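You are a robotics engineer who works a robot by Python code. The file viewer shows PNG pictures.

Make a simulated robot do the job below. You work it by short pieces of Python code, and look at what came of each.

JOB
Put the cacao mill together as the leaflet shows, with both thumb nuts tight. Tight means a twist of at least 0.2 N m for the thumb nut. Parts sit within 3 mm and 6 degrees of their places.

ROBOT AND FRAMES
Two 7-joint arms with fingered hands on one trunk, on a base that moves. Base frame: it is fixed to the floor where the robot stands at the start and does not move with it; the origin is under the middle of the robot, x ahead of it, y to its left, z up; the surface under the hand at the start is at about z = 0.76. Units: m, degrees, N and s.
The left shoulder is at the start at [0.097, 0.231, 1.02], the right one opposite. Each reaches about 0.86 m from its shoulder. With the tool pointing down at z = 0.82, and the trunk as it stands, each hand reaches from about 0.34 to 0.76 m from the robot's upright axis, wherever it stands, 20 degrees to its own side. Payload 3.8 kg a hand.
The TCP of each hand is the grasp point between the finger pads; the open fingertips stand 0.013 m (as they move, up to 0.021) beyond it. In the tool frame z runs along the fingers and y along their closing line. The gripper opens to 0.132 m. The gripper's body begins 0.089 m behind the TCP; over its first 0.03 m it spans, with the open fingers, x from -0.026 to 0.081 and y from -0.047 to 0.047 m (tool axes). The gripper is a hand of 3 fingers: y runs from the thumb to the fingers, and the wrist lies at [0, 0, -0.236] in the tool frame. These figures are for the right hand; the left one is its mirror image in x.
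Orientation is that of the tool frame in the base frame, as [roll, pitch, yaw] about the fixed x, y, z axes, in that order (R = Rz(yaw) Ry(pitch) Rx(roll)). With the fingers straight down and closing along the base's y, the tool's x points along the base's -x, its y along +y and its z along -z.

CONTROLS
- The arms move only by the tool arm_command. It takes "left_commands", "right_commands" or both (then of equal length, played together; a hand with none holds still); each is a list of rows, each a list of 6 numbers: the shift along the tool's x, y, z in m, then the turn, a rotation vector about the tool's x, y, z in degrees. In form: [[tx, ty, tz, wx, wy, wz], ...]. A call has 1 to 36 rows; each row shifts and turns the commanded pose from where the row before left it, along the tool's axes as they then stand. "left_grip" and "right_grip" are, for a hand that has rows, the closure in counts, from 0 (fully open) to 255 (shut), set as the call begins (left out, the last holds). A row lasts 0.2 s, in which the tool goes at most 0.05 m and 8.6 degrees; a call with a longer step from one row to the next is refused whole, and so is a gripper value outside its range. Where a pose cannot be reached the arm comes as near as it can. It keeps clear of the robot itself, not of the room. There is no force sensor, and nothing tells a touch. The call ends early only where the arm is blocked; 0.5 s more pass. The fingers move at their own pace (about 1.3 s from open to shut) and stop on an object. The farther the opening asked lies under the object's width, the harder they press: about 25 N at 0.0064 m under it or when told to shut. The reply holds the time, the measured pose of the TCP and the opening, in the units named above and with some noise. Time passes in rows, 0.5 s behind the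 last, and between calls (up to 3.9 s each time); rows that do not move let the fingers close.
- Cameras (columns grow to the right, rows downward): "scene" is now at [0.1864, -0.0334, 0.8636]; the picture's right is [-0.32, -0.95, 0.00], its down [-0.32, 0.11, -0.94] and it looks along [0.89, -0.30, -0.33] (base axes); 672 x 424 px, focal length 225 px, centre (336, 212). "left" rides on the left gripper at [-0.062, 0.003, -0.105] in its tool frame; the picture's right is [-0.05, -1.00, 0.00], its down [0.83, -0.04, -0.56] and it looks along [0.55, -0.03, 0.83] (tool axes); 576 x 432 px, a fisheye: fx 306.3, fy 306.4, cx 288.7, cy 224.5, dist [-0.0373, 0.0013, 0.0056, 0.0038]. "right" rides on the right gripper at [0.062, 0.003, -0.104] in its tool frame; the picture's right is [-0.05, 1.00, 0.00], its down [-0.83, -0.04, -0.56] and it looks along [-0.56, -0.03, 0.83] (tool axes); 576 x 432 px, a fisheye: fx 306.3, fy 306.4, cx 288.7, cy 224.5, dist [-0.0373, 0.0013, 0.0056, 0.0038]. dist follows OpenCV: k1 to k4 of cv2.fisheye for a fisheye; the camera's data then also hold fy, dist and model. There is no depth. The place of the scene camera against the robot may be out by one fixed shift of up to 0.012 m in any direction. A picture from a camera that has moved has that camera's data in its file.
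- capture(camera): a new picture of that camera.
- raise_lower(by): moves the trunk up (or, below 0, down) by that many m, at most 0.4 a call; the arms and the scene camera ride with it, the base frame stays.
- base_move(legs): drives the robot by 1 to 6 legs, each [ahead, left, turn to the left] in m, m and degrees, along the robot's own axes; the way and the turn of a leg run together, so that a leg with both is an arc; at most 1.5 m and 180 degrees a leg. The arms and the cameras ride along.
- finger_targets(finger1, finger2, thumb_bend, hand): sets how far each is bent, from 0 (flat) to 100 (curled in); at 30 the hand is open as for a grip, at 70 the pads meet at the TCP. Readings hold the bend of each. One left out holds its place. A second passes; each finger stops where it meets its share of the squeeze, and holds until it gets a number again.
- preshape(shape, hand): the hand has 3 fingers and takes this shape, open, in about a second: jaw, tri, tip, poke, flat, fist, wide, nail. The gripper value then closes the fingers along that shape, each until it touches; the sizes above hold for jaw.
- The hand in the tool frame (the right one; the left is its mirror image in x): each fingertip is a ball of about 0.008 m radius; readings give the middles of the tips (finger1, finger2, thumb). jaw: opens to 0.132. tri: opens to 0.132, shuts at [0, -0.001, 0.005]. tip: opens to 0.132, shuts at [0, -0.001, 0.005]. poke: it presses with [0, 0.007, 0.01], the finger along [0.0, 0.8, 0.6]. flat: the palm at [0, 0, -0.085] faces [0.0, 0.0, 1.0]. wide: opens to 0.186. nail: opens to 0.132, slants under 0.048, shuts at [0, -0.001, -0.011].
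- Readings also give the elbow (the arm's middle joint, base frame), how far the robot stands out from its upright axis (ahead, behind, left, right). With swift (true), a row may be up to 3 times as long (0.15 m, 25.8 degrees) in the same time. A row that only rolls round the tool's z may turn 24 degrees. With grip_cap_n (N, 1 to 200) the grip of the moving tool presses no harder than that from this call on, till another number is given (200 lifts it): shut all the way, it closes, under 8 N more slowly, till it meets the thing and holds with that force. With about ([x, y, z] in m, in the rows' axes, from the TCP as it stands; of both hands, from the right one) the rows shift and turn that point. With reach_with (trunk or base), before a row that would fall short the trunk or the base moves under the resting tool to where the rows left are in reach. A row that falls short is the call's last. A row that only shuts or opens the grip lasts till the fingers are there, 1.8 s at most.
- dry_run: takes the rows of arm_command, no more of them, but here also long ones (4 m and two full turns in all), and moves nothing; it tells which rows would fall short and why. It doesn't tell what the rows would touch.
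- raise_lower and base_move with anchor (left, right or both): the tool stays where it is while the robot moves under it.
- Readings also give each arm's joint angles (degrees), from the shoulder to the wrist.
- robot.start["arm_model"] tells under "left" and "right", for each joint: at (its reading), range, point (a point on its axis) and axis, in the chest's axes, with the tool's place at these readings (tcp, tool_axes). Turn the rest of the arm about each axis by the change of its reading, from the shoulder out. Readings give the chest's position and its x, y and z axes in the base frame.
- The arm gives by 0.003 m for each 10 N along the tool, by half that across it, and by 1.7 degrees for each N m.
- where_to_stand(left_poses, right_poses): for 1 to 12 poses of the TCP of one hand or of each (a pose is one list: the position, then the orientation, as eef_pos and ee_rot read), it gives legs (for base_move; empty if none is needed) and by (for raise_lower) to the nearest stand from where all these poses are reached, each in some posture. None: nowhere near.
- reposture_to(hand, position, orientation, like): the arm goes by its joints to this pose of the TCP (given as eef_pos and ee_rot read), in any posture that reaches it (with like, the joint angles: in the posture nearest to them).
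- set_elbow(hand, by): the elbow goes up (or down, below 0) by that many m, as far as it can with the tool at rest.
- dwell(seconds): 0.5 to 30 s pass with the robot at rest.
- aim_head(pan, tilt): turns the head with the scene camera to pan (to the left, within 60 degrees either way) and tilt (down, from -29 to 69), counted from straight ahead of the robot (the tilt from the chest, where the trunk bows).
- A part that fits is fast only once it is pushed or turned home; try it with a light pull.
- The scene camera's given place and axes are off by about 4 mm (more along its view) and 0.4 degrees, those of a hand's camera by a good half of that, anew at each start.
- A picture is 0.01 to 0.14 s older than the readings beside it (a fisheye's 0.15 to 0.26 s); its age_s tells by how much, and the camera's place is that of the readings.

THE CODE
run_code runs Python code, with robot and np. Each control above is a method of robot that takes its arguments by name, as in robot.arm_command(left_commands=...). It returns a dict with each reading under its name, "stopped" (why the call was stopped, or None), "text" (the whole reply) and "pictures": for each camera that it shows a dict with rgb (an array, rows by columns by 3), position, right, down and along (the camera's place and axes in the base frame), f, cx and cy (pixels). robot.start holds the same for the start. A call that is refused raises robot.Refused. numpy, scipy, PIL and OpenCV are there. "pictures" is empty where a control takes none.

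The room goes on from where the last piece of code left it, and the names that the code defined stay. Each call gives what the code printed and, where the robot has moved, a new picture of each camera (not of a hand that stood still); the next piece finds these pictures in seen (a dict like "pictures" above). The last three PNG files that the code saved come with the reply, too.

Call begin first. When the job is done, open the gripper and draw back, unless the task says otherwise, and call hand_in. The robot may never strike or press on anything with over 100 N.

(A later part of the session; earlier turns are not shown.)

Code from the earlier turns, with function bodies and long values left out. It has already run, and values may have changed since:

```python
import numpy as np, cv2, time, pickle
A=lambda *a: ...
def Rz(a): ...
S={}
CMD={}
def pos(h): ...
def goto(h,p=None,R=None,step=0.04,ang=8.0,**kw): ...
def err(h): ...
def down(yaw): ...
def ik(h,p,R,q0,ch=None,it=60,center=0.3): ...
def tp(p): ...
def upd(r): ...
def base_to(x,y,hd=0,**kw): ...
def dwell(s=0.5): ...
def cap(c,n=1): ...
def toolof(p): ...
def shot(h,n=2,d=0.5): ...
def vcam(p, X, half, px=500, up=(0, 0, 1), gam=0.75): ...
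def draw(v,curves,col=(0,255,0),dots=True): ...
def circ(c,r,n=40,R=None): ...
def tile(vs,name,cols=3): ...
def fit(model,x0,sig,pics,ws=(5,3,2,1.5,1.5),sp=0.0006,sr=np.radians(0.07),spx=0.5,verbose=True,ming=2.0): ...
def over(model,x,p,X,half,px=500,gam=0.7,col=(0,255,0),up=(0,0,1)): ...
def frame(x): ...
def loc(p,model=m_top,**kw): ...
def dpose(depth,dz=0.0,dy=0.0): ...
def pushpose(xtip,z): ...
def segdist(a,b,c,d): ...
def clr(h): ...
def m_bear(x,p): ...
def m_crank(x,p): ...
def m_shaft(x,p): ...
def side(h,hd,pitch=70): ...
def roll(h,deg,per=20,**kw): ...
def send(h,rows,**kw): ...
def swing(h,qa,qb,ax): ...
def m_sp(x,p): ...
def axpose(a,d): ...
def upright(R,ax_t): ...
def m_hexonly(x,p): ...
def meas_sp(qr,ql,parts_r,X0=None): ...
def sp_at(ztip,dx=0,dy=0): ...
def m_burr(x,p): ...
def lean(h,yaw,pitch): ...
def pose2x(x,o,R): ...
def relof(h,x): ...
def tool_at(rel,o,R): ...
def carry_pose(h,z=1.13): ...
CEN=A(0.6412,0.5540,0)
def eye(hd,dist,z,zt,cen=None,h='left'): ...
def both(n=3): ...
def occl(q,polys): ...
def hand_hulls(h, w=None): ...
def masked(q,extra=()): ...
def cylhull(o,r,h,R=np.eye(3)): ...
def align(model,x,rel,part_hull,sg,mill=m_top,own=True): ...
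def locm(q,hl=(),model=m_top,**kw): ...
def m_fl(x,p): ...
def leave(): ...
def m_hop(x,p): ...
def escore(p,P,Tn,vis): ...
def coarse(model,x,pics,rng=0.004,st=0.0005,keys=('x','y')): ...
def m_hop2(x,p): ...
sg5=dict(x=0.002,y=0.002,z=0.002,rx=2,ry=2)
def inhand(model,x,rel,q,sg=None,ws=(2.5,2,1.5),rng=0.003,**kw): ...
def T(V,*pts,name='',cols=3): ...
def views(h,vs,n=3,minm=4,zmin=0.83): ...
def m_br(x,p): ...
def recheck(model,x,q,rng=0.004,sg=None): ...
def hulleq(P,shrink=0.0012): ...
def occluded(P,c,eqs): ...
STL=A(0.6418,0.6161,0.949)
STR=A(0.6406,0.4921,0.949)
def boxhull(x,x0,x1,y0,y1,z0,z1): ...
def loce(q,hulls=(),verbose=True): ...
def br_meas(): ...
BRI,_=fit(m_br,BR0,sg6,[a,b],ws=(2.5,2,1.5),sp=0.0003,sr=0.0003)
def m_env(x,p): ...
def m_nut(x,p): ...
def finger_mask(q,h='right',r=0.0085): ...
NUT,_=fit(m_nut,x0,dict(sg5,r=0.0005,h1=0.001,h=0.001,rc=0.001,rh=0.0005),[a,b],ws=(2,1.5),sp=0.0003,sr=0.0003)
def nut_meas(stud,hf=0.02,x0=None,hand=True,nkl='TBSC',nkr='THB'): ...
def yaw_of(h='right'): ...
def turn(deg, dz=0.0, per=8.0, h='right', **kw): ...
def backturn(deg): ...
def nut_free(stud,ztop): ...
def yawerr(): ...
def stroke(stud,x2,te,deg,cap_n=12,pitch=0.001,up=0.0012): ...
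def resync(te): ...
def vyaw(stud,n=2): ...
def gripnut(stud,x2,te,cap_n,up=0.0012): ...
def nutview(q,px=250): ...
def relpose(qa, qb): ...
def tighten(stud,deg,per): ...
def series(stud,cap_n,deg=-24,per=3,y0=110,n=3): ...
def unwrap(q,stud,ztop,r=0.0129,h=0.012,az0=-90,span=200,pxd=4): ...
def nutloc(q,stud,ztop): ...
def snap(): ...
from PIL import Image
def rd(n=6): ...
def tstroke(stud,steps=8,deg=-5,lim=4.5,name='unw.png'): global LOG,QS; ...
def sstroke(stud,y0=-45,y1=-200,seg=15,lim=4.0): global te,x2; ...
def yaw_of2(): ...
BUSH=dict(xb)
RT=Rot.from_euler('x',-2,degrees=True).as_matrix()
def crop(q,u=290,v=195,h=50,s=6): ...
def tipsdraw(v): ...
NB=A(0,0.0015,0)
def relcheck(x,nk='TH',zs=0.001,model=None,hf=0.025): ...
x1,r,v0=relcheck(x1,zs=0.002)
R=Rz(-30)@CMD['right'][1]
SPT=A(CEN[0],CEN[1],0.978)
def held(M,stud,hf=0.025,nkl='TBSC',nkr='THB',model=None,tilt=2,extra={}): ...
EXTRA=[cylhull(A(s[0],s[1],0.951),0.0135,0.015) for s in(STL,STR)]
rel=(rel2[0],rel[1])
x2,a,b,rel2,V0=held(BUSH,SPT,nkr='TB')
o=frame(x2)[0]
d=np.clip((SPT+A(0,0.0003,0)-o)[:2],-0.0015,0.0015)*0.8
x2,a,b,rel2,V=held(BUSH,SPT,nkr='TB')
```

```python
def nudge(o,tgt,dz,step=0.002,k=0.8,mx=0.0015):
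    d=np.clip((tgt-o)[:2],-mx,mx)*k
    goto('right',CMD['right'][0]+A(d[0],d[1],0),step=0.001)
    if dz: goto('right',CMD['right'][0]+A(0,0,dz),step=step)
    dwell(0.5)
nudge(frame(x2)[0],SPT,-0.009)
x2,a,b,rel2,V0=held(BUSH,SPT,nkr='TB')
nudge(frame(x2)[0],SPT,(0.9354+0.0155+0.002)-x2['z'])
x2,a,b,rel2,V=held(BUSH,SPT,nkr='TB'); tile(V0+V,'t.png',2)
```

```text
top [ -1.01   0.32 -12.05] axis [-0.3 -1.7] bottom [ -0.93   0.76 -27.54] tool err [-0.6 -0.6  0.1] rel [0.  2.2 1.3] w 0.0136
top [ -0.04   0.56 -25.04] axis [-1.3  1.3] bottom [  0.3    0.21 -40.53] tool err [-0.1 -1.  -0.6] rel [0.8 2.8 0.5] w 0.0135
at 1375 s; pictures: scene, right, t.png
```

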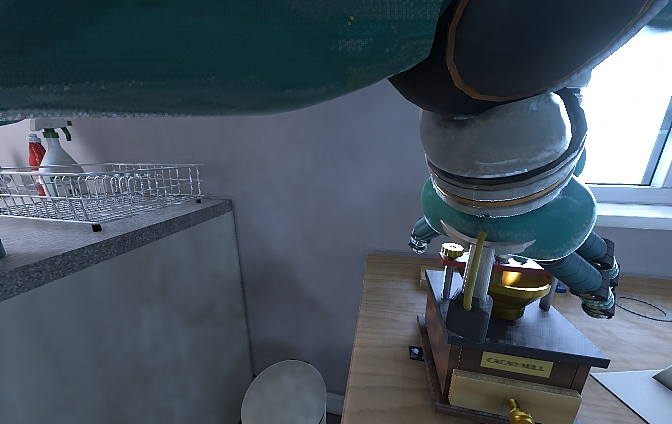

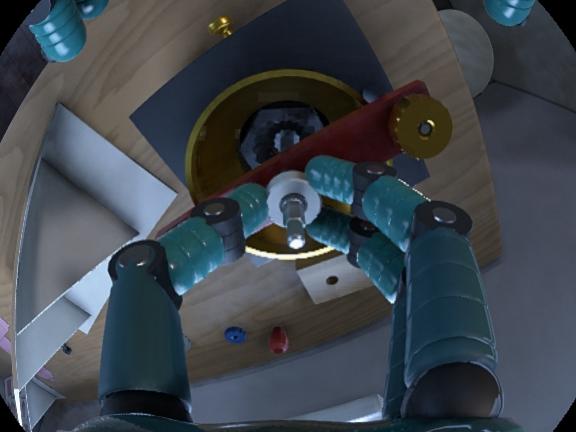

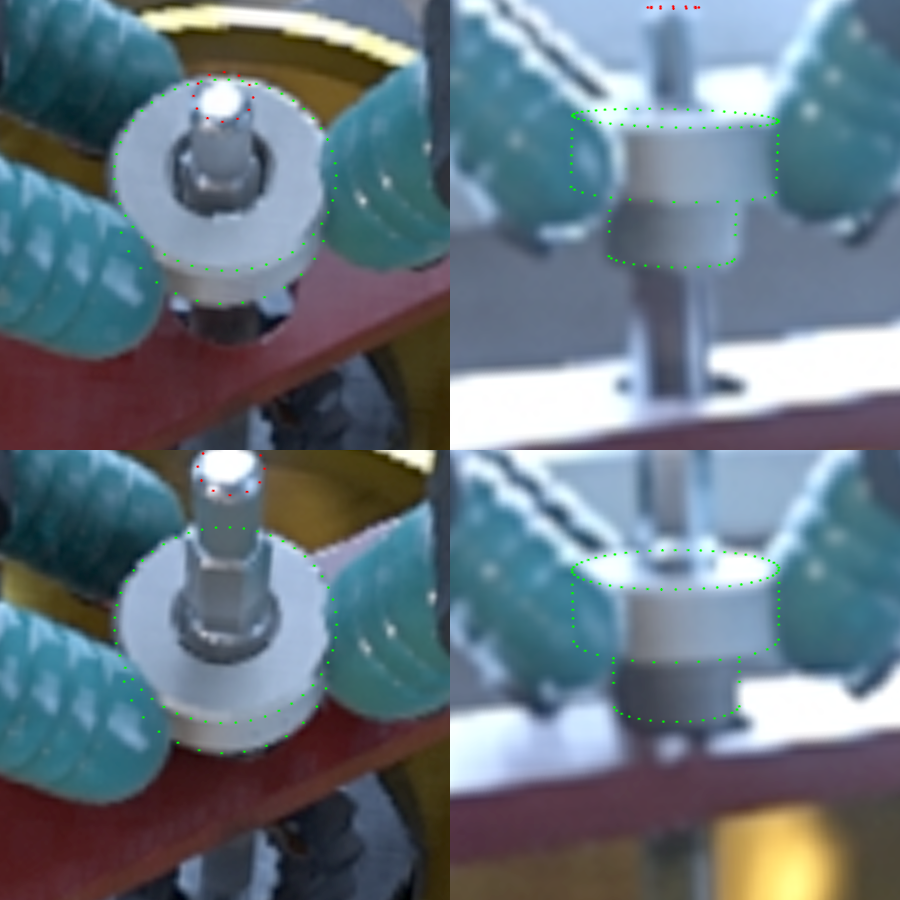

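```python
goto('right',CMD['right'][0]+A(-0.0002,-0.0005,0),step=0.001); goto('right',CMD['right'][0]+A(0,0,-0.0036),step=0.001); dwell(0.5)
x2,a,b,rel2,V0=held(BUSH,SPT,nkr='TB')
send('right',[[0]*6]*3,grip=215,grip_cap_n=4); send('right',[[0]*6]*2,grip=200); 
goto('right',CMD['right'][0]+A(0,0,0.008),step=0.004); dwell(0.5)
def free(M,c,ztop,nkl='TBS',nkr='TB',rng=0.008,hf=0.025,tilt=0,model=None):
    model=model or m_nut
    x0=dict(M,x=c[0],y=c[1],z=ztop,rx=0,ry=0)
    qr,ql=both(); hl=[cylhull(A(c[0],c[1],ztop),M['r']+0.001,M['h'])]+EXTRA; a=loce(ql,hl,False); b=loce(qr,hl,False)
    a['nk']=nkl; b['nk']=nkr; finger_mask(a); finger_mask(b)
    x2=coarse(model,x0,[a,b],rng,0.00025,('z',))
    sg=dict(x=0.0005,y=0.0005,z=0.002)
    if tilt: sg.update(rx=tilt,ry=tilt)
    x2,qs=fit(model,x2,sg,[a,b],ws=(2,1.5),sp=0.0003,sr=0.0003,verbose=False)
    te=toolof(qs[1])[0]-CMD['right'][0]
    print('top %.2f mm over the bridge'%((x2['z']-BRI['z'])*1000),np.round((frame(x2)[0]-c)[:2]*1000,1),'tilt',round(x2['rx'],1),round(x2['ry'],1),'tool err',np.round(te*1000,1))
    return x2,te,[over(model,x2,q,A(c[0],c[1],x2['z']-0.003),hf,450,gam=0.75) for q in(b,a)]
x2,te,V=free(BUSH,CEN,0.9354+0.011,rng=0.005); tile(V0+V,'t.png',2)
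```

```text
top [ -0.22   0.49 -26.4 ] axis [-2.1  3.2] bottom [  0.34  -0.38 -41.87] tool err [-0.1 -0.7  1. ] rel [ 0.9  2.9 -0.2] w 0.0135
top 9.23 mm over the bridge [-0.3 -0.1] tilt 0.0 0.0 tool err [-0.5 -0.7 -0.9]
at 1382 s; pictures: scene, right, t.png
```

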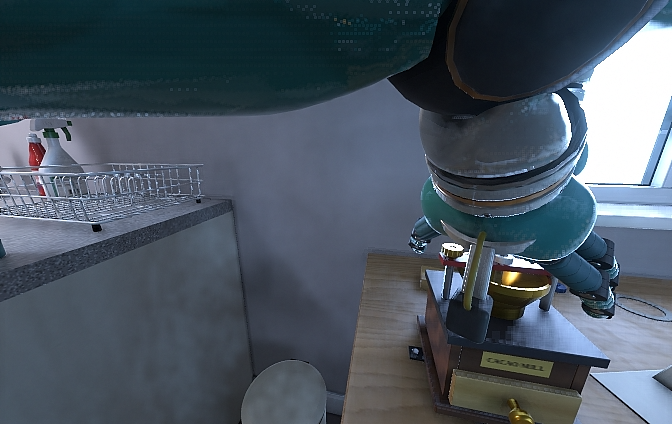

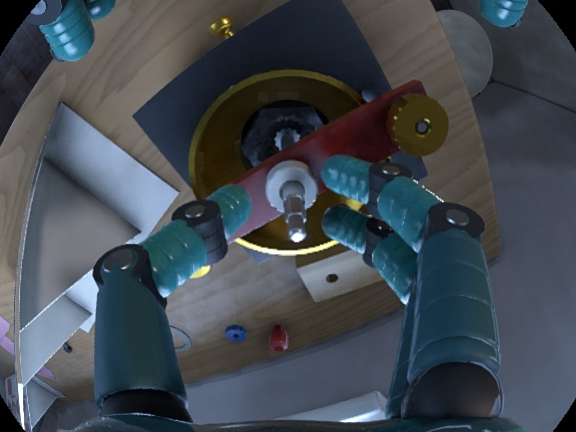

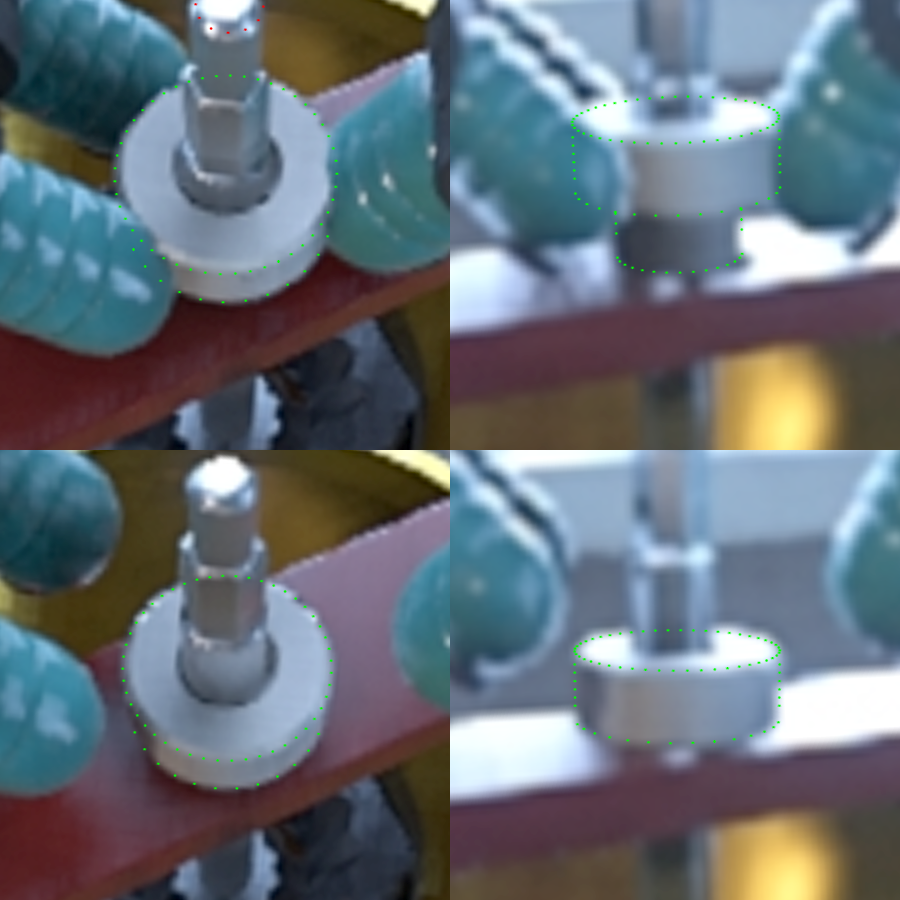

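```python
resync(te); R=CMD['right'][1]; PS=A(0,0.0032,0)
goto('right',A(CEN[0],CEN[1],0.9635)-R@PS,step=0.002)
send('right',[[0]*6]*4,grip=246,grip_cap_n=3); print(S['right_width'],S['right_fingertips'])
send('right',[[0]*6]*1,grip_cap_n=10)
for i in range(7):
    goto('right',CMD['right'][0]+A(0,0,-0.0015),step=0.0015); e=err('right')[0]; print(round(pos('right')[2],4),np.round(e,1),S['right_width'])
    if e[2]>4.2: break
dwell(0.5); x2,te,V0=free(BUSH,CEN,x2['z'],rng=0.002,nkl='BS')
goto('right',CMD['right'][0]+A(0,0,0.008),step=0.003); send('right',[[0]*6]*2,grip=200); dwell(0.5)
x2,te,V=free(BUSH,CEN,x2['z'],rng=0.002); tile(V0+V,'t.png',2)
```

```text
0.004 [[0.0123, 0.01, 0.005], [-0.0123, 0.0099, 0.0053], [-0.0002, -0.009, 0.0041]]
0.963 [0.6 0.4 1.1] 0.004
0.9607 [ 0.9 -1.   0.3] 0.004
0.9596 [ 0.3 -0.3  0.7] 0.004
0.9594 [ 0.2 -0.2  2. ] 0.004
0.9588 [-0.2 -0.2  2.9] 0.0045
0.9586 [-0.2 -0.   4.2] 0.0043
top 9.05 mm over the bridge [-0.1  0. ] tilt 0.0 0.0 tool err [0.5 1.2 3.7]
top 9.33 mm over the bridge [-0.3  0. ] tilt 0.0 0.0 tool err [ 0.  -0.4  0. ]
at 1392 s; pictures: scene, right, t.png
```

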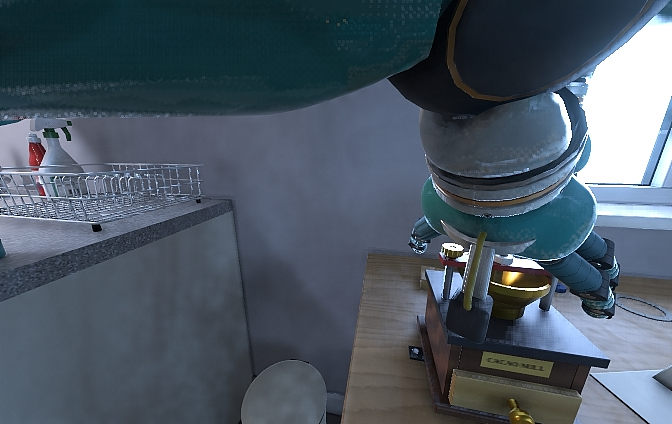

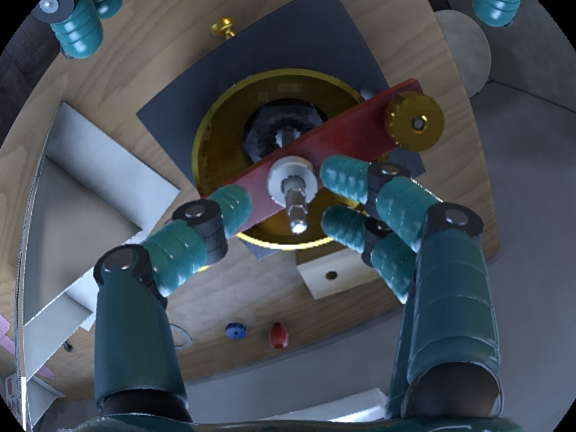

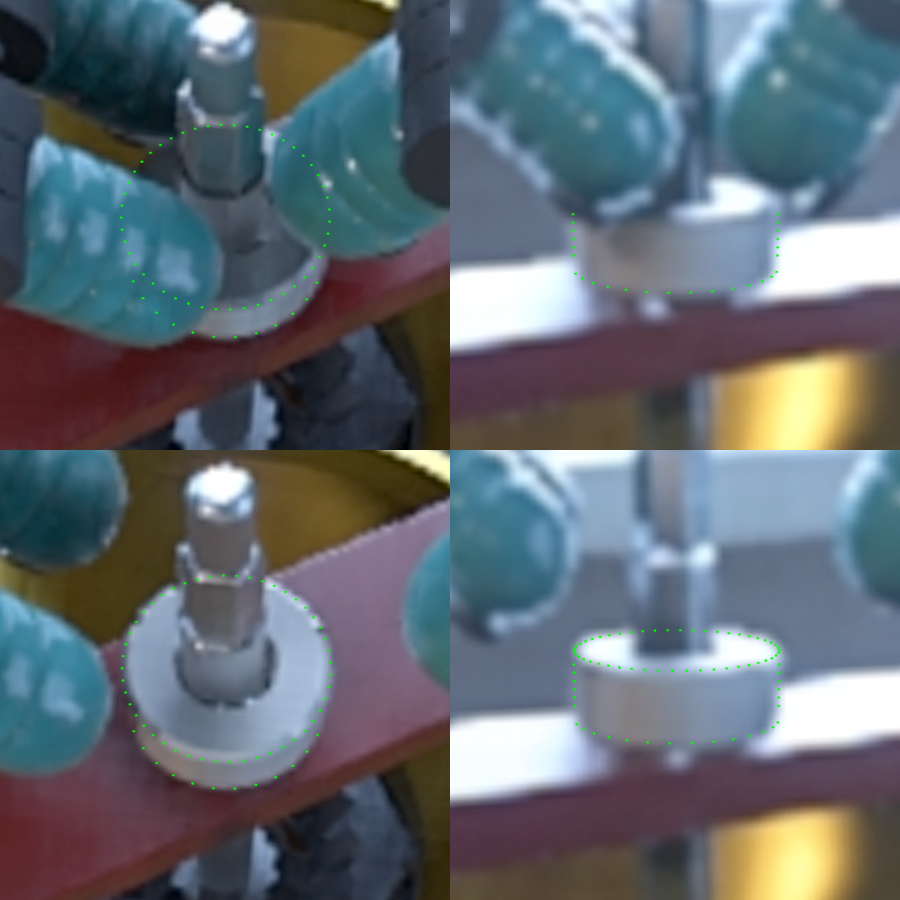

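```python
BUSH_TOP=x2['z']
goto('right',CMD['right'][0]+A(0,0,0.05),step=0.015); goto('right',None,down(0)) if 0 else None
leave()
base_to(0.14,0.50,26); base_to(0.19,0.50,26); print(S['robot x, y, heading'],S['stopped'])
RG=A(0.892,0.295,0.772)
for pt in(0,5,10):
    for z in(0.762,0.85):
        q,e,m,el=ik('right',A(RG[0],RG[1],z),lean('right',0,pt),S['right_joint angles']); print(pt,z,np.round(q),round(e,4),round(m),el)
```

```text
[ 0.1894  0.5007 25.8   ] None
0 0.762 [ 64.  57. -64.  43.  88. -72. -67.] 0.0 41 [0.6207 0.2115 1.0925]
0 0.85 [ 71.  67. -69.  55.  93. -77. -62.] 0.0 38 [0.6222 0.1826 1.1493]
5 0.762 [ 61.  62. -65.  54.  86. -66. -60.] 0.0 49 [0.6133 0.1839 1.0996]
5 0.85 [ 69.  71. -69.  64.  90. -72. -56.] 0.0 43 [0.6134 0.1609 1.1551]
10 0.762 [ 60.  66. -67.  62.  82. -60. -53.] 0.0 55 [0.6065 0.1639 1.1065]
10 0.85 [ 67.  74. -69.  71.  87. -67. -50.] 0.0 48 [0.605  0.1438 1.1605]
at 1405 s; pictures: scene, right, left
```

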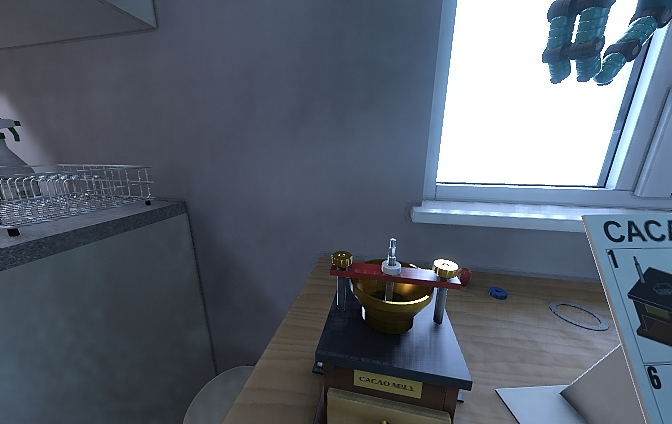

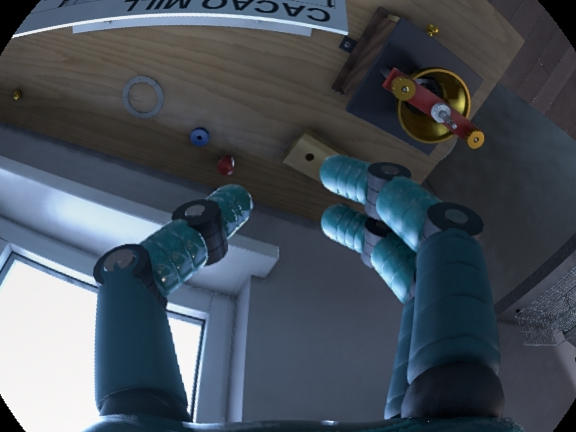

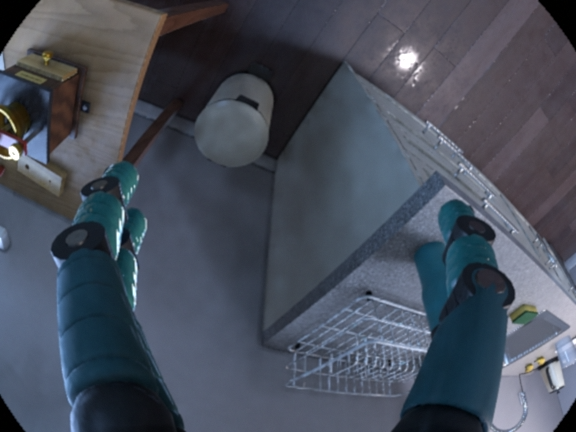

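```python
goto('right',A(0.82,0.33,1.13),down(0),grip=170); goto('right',A(0.86,0.31,1.0)); 
goto('right',A(0.86,0.31,0.90),step=0.025); print(clr('right'),S['right_elbow'],S['right_joint angles'])
upd(robot.set_elbow(hand='right',by=0.03)); print(clr('right'),S['right_elbow'],S['right_joint angles'],err('right'))
q1=masked(shot('right'))
goto('right',A(0.85,0.30,0.83),step=0.02); q2=masked(shot('right')); print(clr('right'),S['right_elbow'])
goto('right',A(0.885,0.30,0.82),step=0.02); q3=masked(shot('right')); print(clr('right'),S['right_elbow'],S['right_joint angles'])
tile([vcam(q,RG,0.025,450) for q in(q1,q2,q3)]+[vcam(q,A(0.9216,0.3616,0.785),0.035,450) for q in(q1,q2,q3)],'t.png',3)
```

```text
[np.float64(0.206), np.float64(0.171), np.float64(0.213)] [0.6125 0.1594 1.2166] [84.3, 76.0, -88.0, 70.6, 103.3, -73.5, -53.4]
[np.float64(0.231), np.float64(0.188), np.float64(0.213)] [0.6181 0.1746 1.2451] [96.0, 75.0, -108.1, 70.6, 113.4, -66.5, -55.9] (array([-0.2405, -0.9453,  0.2   ]), array([-0.0998, -0.1002,  0.1999]))
[np.float64(0.2), np.float64(0.142), np.float64(0.203)] [0.6219 0.1795 1.2138]
[np.float64(0.168), np.float64(0.135), np.float64(0.236)] [0.6323 0.2064 1.1852] [85.1, 65.7, -105.8, 54.7, 116.9, -61.7, -64.5]
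at 1413 s; pictures: scene, right, t.png
```

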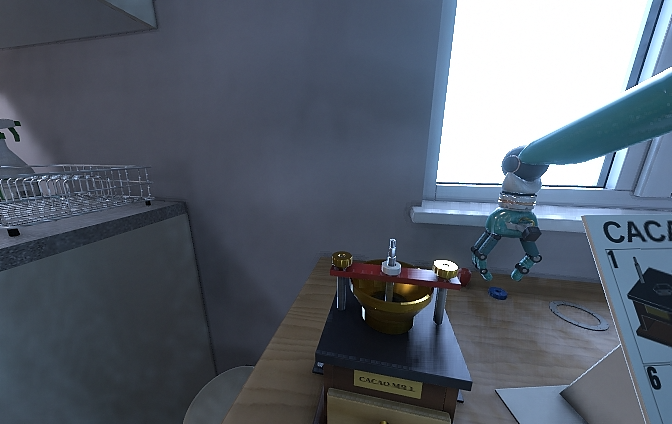

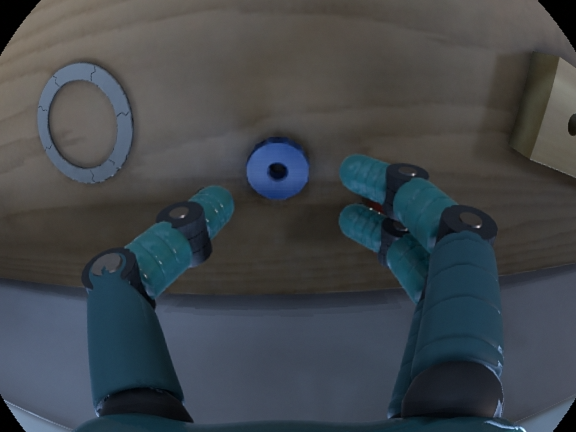

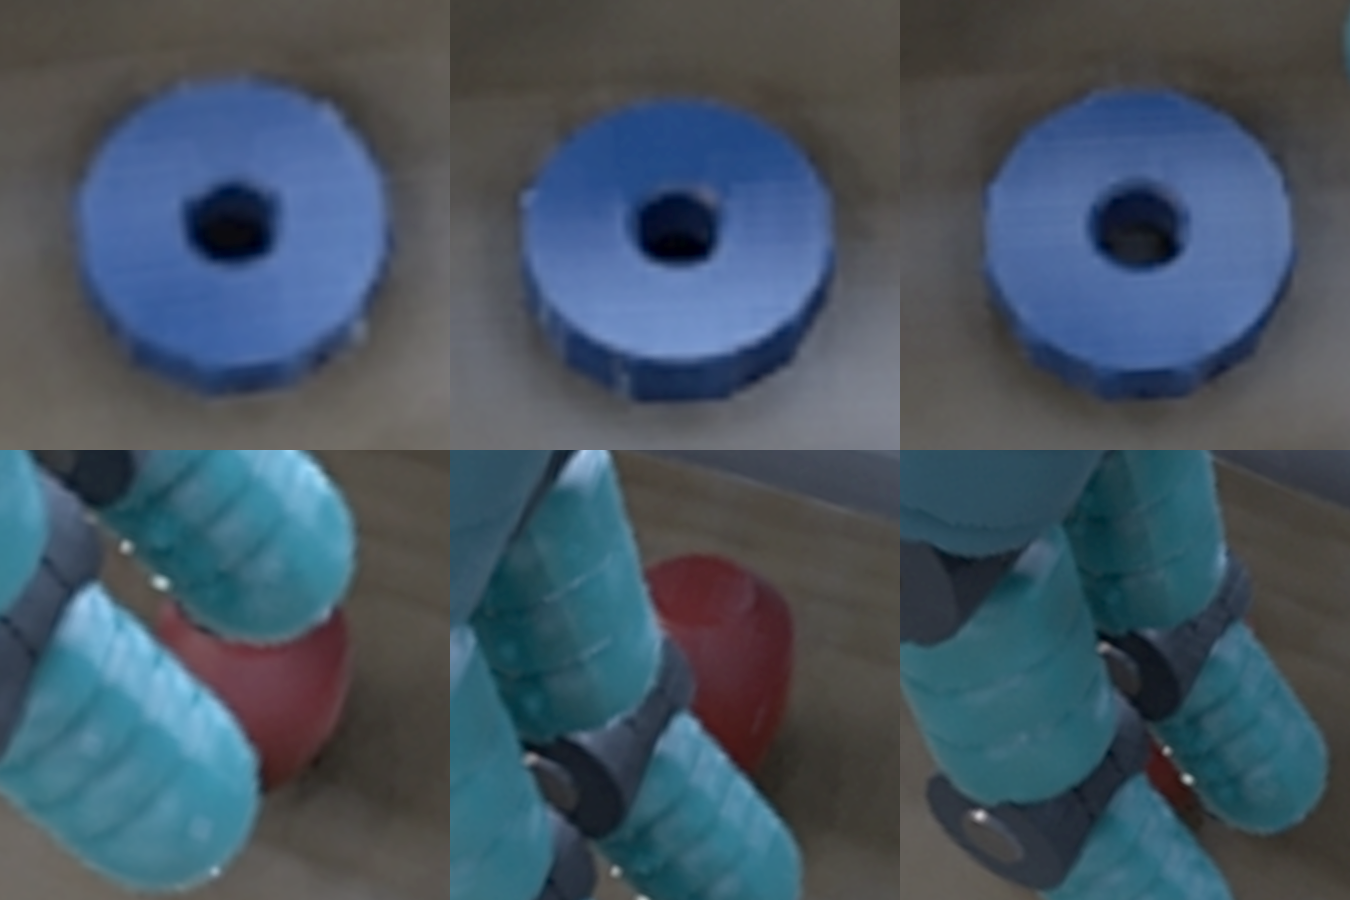

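```python
goto('right',A(0.86,0.30,0.86),step=0.02)
vs=views('right',[(A(0.85,0.15,0.895),75,38)],zmin=0.79) if 0 else []
goto('right',A(0.87,0.35,0.87),step=0.02); q4=masked(shot('right'))
RING=dict(NUT,x=0.8925,y=0.2945,z=0.772,rx=0,ry=0,r=0.017,h1=0.009,rh=0.005,rc=0.01,h=0.01)
pics=[q1,q2,q3,q4]
for q in pics: q['nk']='THBS'
xr=coarse(m_nut,RING,[q2,q3],0.003,0.0005)
xr,qs=fit(m_nut,xr,dict(x=0.002,y=0.002,z=0.002,r=0.001,h1=0.002,rh=0.001),pics,ws=(2.5,2,1.5))
tile([over(m_nut,xr,q,RG,0.025,450) for q in qs]+[vcam(q4,A(0.9216,0.3616,0.785),0.035,450)],'t.png',3)
```

```text
x=0.8922(0.0007) y=0.2941(0.0004) z=0.7722(0.0013) r=0.0170(0.0001) h1=0.0107(0.0002) rh=0.0052(0.0001)
  views: ['87/0.16', '89/0.26', '86/0.17', '68/0.19'] dpos mm [0.2 0.6 0.5 0.5]
at 1416 s; pictures: scene, right, t.png
```

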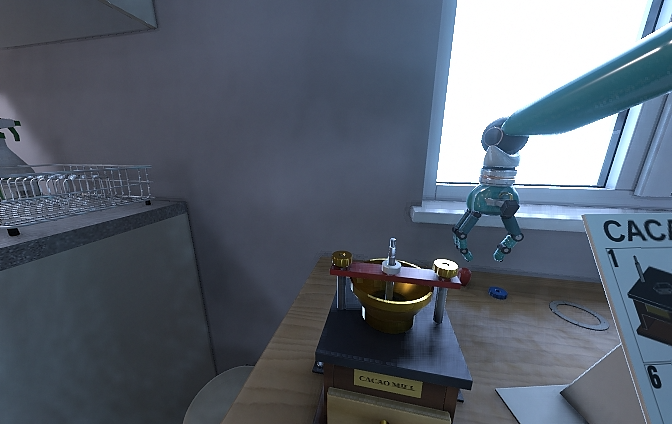

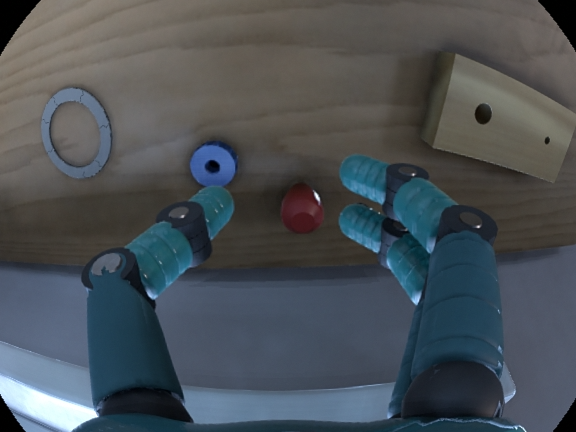

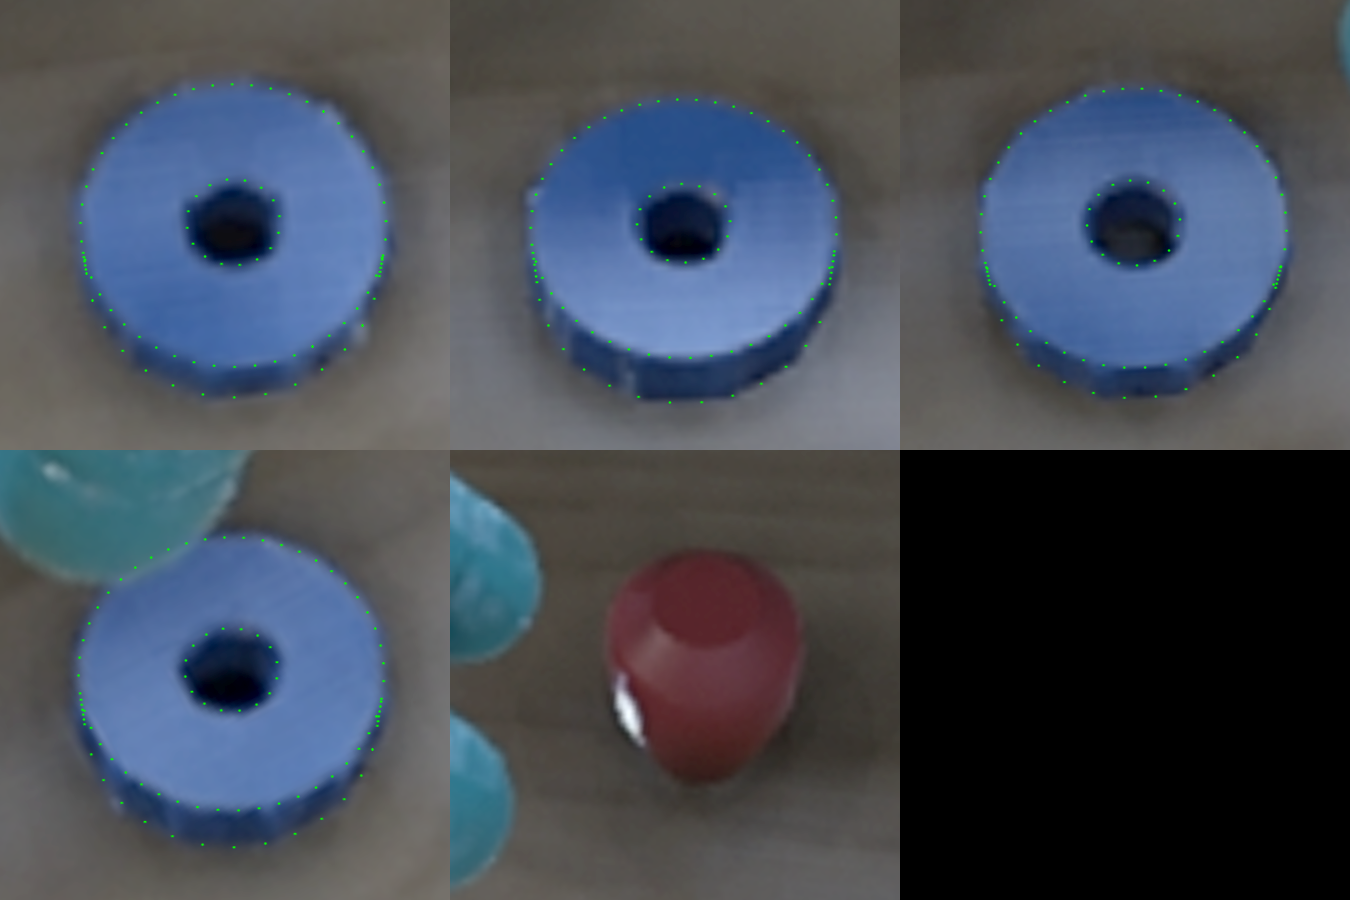

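```python
RING=dict(xr,h=0.011); KQ=[q4]
R0=down(35); R=R0@RT; c=A(xr['x'],xr['y'],0)
goto('right',c+A(-0.005,0,0.86)-R0@NB,R,step=0.02,grip=166)
goto('right',c+A(0,0,0.82)-R0@NB,R,step=0.015); print(clr('right'))
goto('right',c+A(0,0,0.783)-R0@NB,R,step=0.008); dwell(0.5); print(clr('right'),S['right_elbow'])
def relcheck(x,nk='TH',zs=0.001,model=None,hf=0.025):
    model=model or m_nut
    q=masked(cap('right',2)); q['nk']=nk; finger_mask(q)
    x1=coarse(model,x,[q],0.003,0.0005)
    x1,qs=fit(model,x1,dict(x=0.003,y=0.003,z=zs),[q],ws=(2,1.5),sp=0,sr=0,verbose=False)
    pt,Rt=toolof(q); o,Ro=frame(x1); r=Rt.T@(o-pt); print('in tool',np.round(r*1000,1),'at',o,'err',np.round(err('right')[0],1),'w',S['right_width'])
    return x1,(r,Rt.T@Ro),over(model,x1,q,o,hf,450)
x1,r,v0=relcheck(RING,zs=0.0005,hf=0.03); tile([v0],'t.png',1)
```

```text
[np.float64(0.153), np.float64(0.126), np.float64(0.246)]
[np.float64(0.128), np.float64(0.102), np.float64(0.245)] [0.6336 0.2239 1.1449]
in tool [0.1 2.2 9.9] at [0.8916 0.2935 0.7722] err [-0.2 -1.1 -0.8] w 0.0445
at 1420 s; pictures: scene, right, t.png
```

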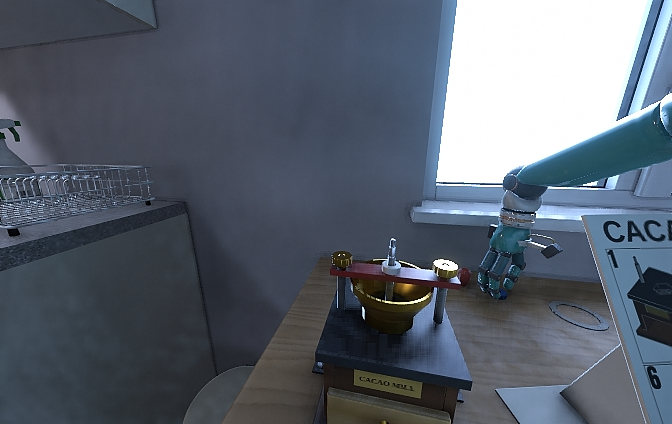

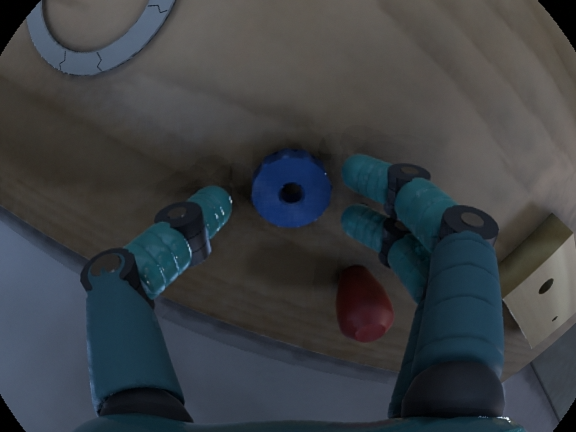

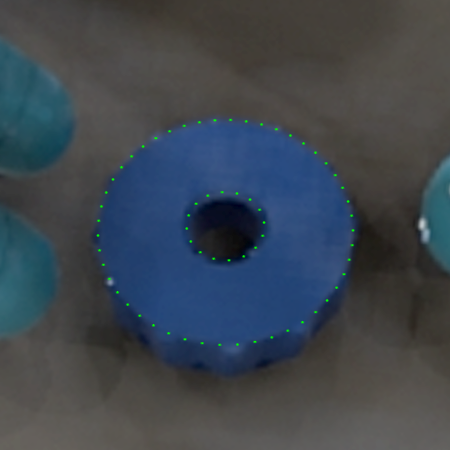

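```python
goto('right',CMD['right'][0]+R0@A(0,0.0006,0)+A(0,0,-0.005),step=0.0025)
for i in range(6):
    goto('right',CMD['right'][0]+A(0,0,-0.001),step=0.001); e=err('right')[0]; print(pos('right')[2],np.round(e,1))
    if e[2]>1.2 and CMD['right'][0][2]<0.7755: break
x1,r,v0=relcheck(x1,zs=0.0003,hf=0.03)
send('right',[[0]*6]*4,grip=255,grip_cap_n=10); print(S['right_width'],S['right_fingertips'],pos('right'))
x1,r,v1=relcheck(x1,zs=0.002,hf=0.03)
goto('right',CMD['right'][0]+A(0,0,0.006),step=0.002); dwell(0.5)
x1,r,v2=relcheck(dict(x1,z=x1['z']+0.005),zs=0.002,hf=0.03); qa=cap('right',3)
dwell(20); x1,r,v3=relcheck(x1,zs=0.002,hf=0.03); qb=cap('right',3); print(S['right_fingertips'])
tile([v0,v1,v2,v3],'t.png',4)
a_,b_=crop(qa,290,200,60,5).astype(float),crop(qb,290,200,60,5).astype(float); b_*=a_.mean()/b_.mean()
Image.fromarray(np.hstack([a_*1.6,b_*1.6,128+4*(b_-a_)]).clip(0,255).astype(np.uint8)).save('d.png')
```

```text
0.7757 [ 0.5 -1.  -1.3]
0.7758 [ 0.6 -1.  -0.2]
0.7754 [ 0.9 -1.1  0.4]
0.7753 [ 0.9 -1.1  1.3]
in tool [0.5 2.7 3.2] at [0.8918 0.2933 0.7719] err [ 0.9 -1.1  1.3] w 0.0445
0.0286 [[0.0115, 0.0201, 0.0055], [-0.0118, 0.0211, 0.005], [-0.0001, -0.0245, 0.0046]] [0.894  0.2921 0.7739]
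in tool [-0.3  0.4  3.1] at [0.894  0.292  0.7718] err [ 1.3 -1.3 -0.1] w 0.0286
in tool [-0.4  0.2  3.7] at [0.8933 0.2922 0.7762] err [ 0.3 -1.3 -0.1] w 0.0277
in tool [-0.4 -0.1  3.8] at [0.8933 0.292  0.7758] err [ 0.2 -1.4 -0.4] w 0.0278
[[0.0115, 0.0201, 0.0055], [-0.0122, 0.0203, 0.0049], [-0.0001, -0.0245, 0.0046]]
at 1446 s; pictures: scene, right, t.png, d.png
```

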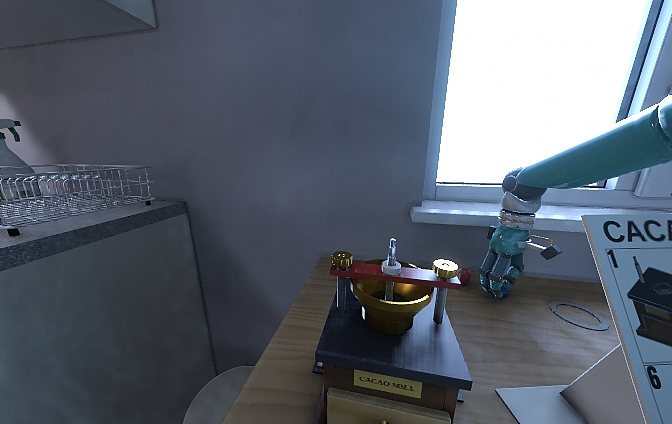

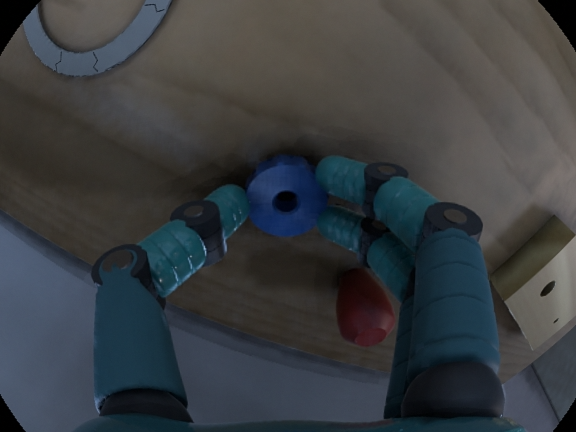

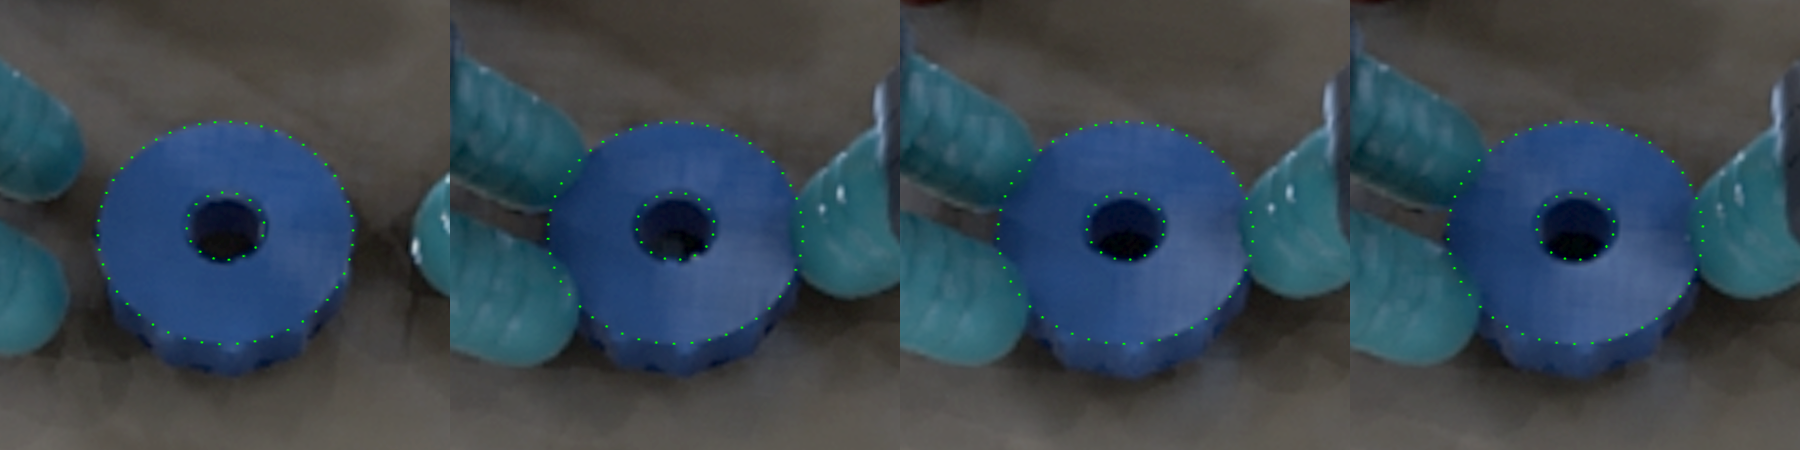

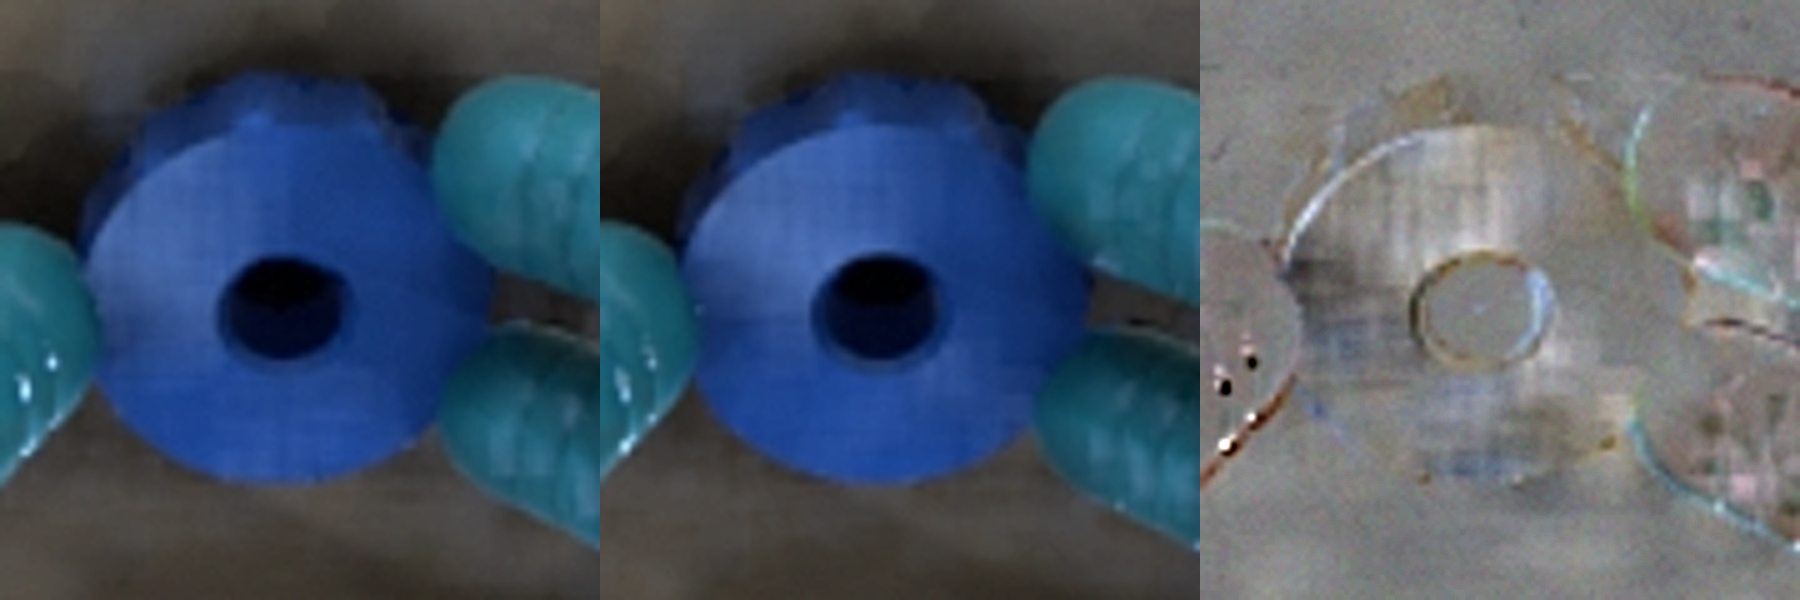

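```python
rel=r
goto('right',CMD['right'][0]+A(-0.01,0,0.08),step=0.012); goto('right',A(0.84,0.33,1.0),step=0.03)
Rc=Rz(-15)@CMD['right'][1]
goto('right',A(0.78,0.40,1.15),Rc,step=0.03); print(S['right_width'])
base_to(0.14,0.50,26); base_to(0.14,0.645,26); print(S['robot x, y, heading'],S['right_width'],pos('right'))
p,Rl=eye(-30,0.21,0.99,0.96)
goto('left',p+A(-0.08,0.16,0.13),Rl); goto('left',p+A(-0.03,0.02,0.02),Rl); goto('left',p,Rl,step=0.02)
R=down(-30)@RT
goto('right',A(CEN[0],CEN[1],1.06)-R@rel[0],R,step=0.03); goto('right',A(CEN[0],CEN[1],0.998)-R@rel[0],step=0.015); dwell(0.5)
x2,a,b,rel2,V=held(RING,SPT,nkl='TBS',hf=0.03); tile(V,'t.png',2)
```

```text
0.0277
[ 0.1357  0.6431 26.3   ] 0.0277 [0.7259 0.5464 1.1513]
top [ 1.13 -0.82 17.88] axis [-0.8  1.3] bottom [ 1.29 -1.06  6.88] tool err [ 0.4 -1.1 -1.3] rel [-0.9  0.5  4.6] w 0.0277
at 1464 s; pictures: scene, right, left, t.png
```

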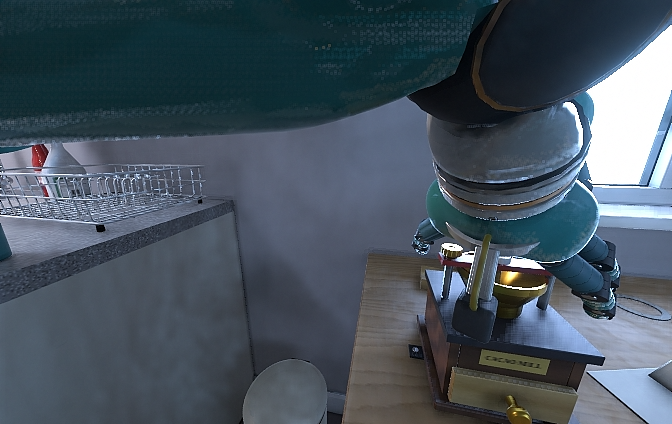

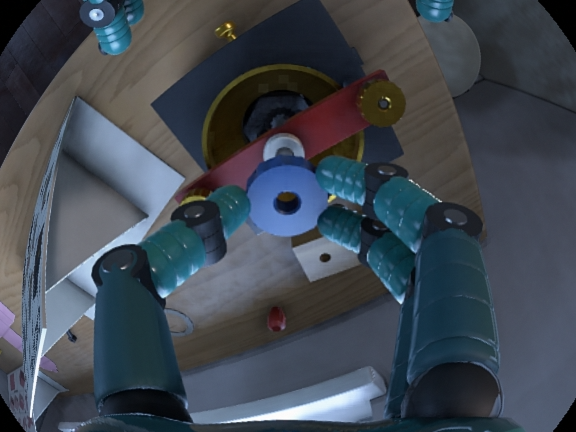

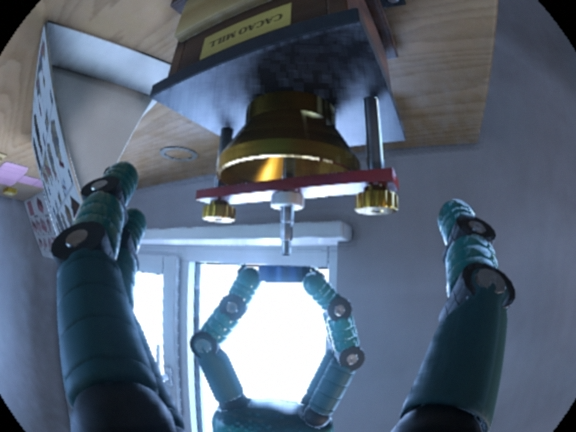

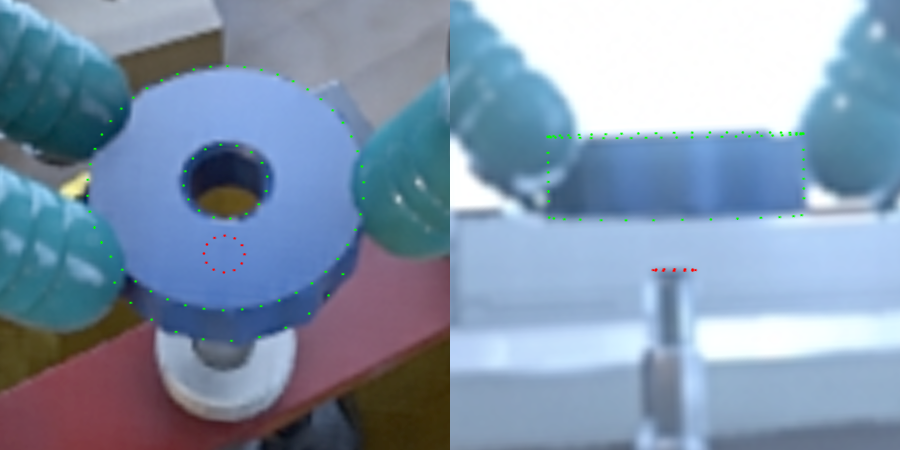

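```python
rel=(rel2[0],rel[1]); TG=SPT+A(0.0001,0.0005,0)
nudge(frame(x2)[0],TG,-0.014,step=0.003,k=0.9)
x2,a,b,rel2,V0=held(RING,SPT,nkl='TBS',nkr='TB',hf=0.03)
nudge(frame(x2)[0],TG,-0.011)
x2,a,b,rel2,V=held(RING,SPT,nkl='TBS',nkr='TB',hf=0.03); tile(V0+V,'t.png',2)
```

```text
top [0.34 0.55 3.37] axis [2.1 0.7] bottom [-0.06  0.42 -7.62] tool err [ 0.7 -0.9 -1.7] rel [-0.8  0.3  4.7] w 0.0277
top [ 0.79  0.26 -7.23] axis [1.  0.6] bottom [  0.61   0.15 -18.23] tool err [ 1.3 -0.9 -1.1] rel [-1.   0.2  4.9] w 0.0277
at 1470 s; pictures: scene, right, t.png
```

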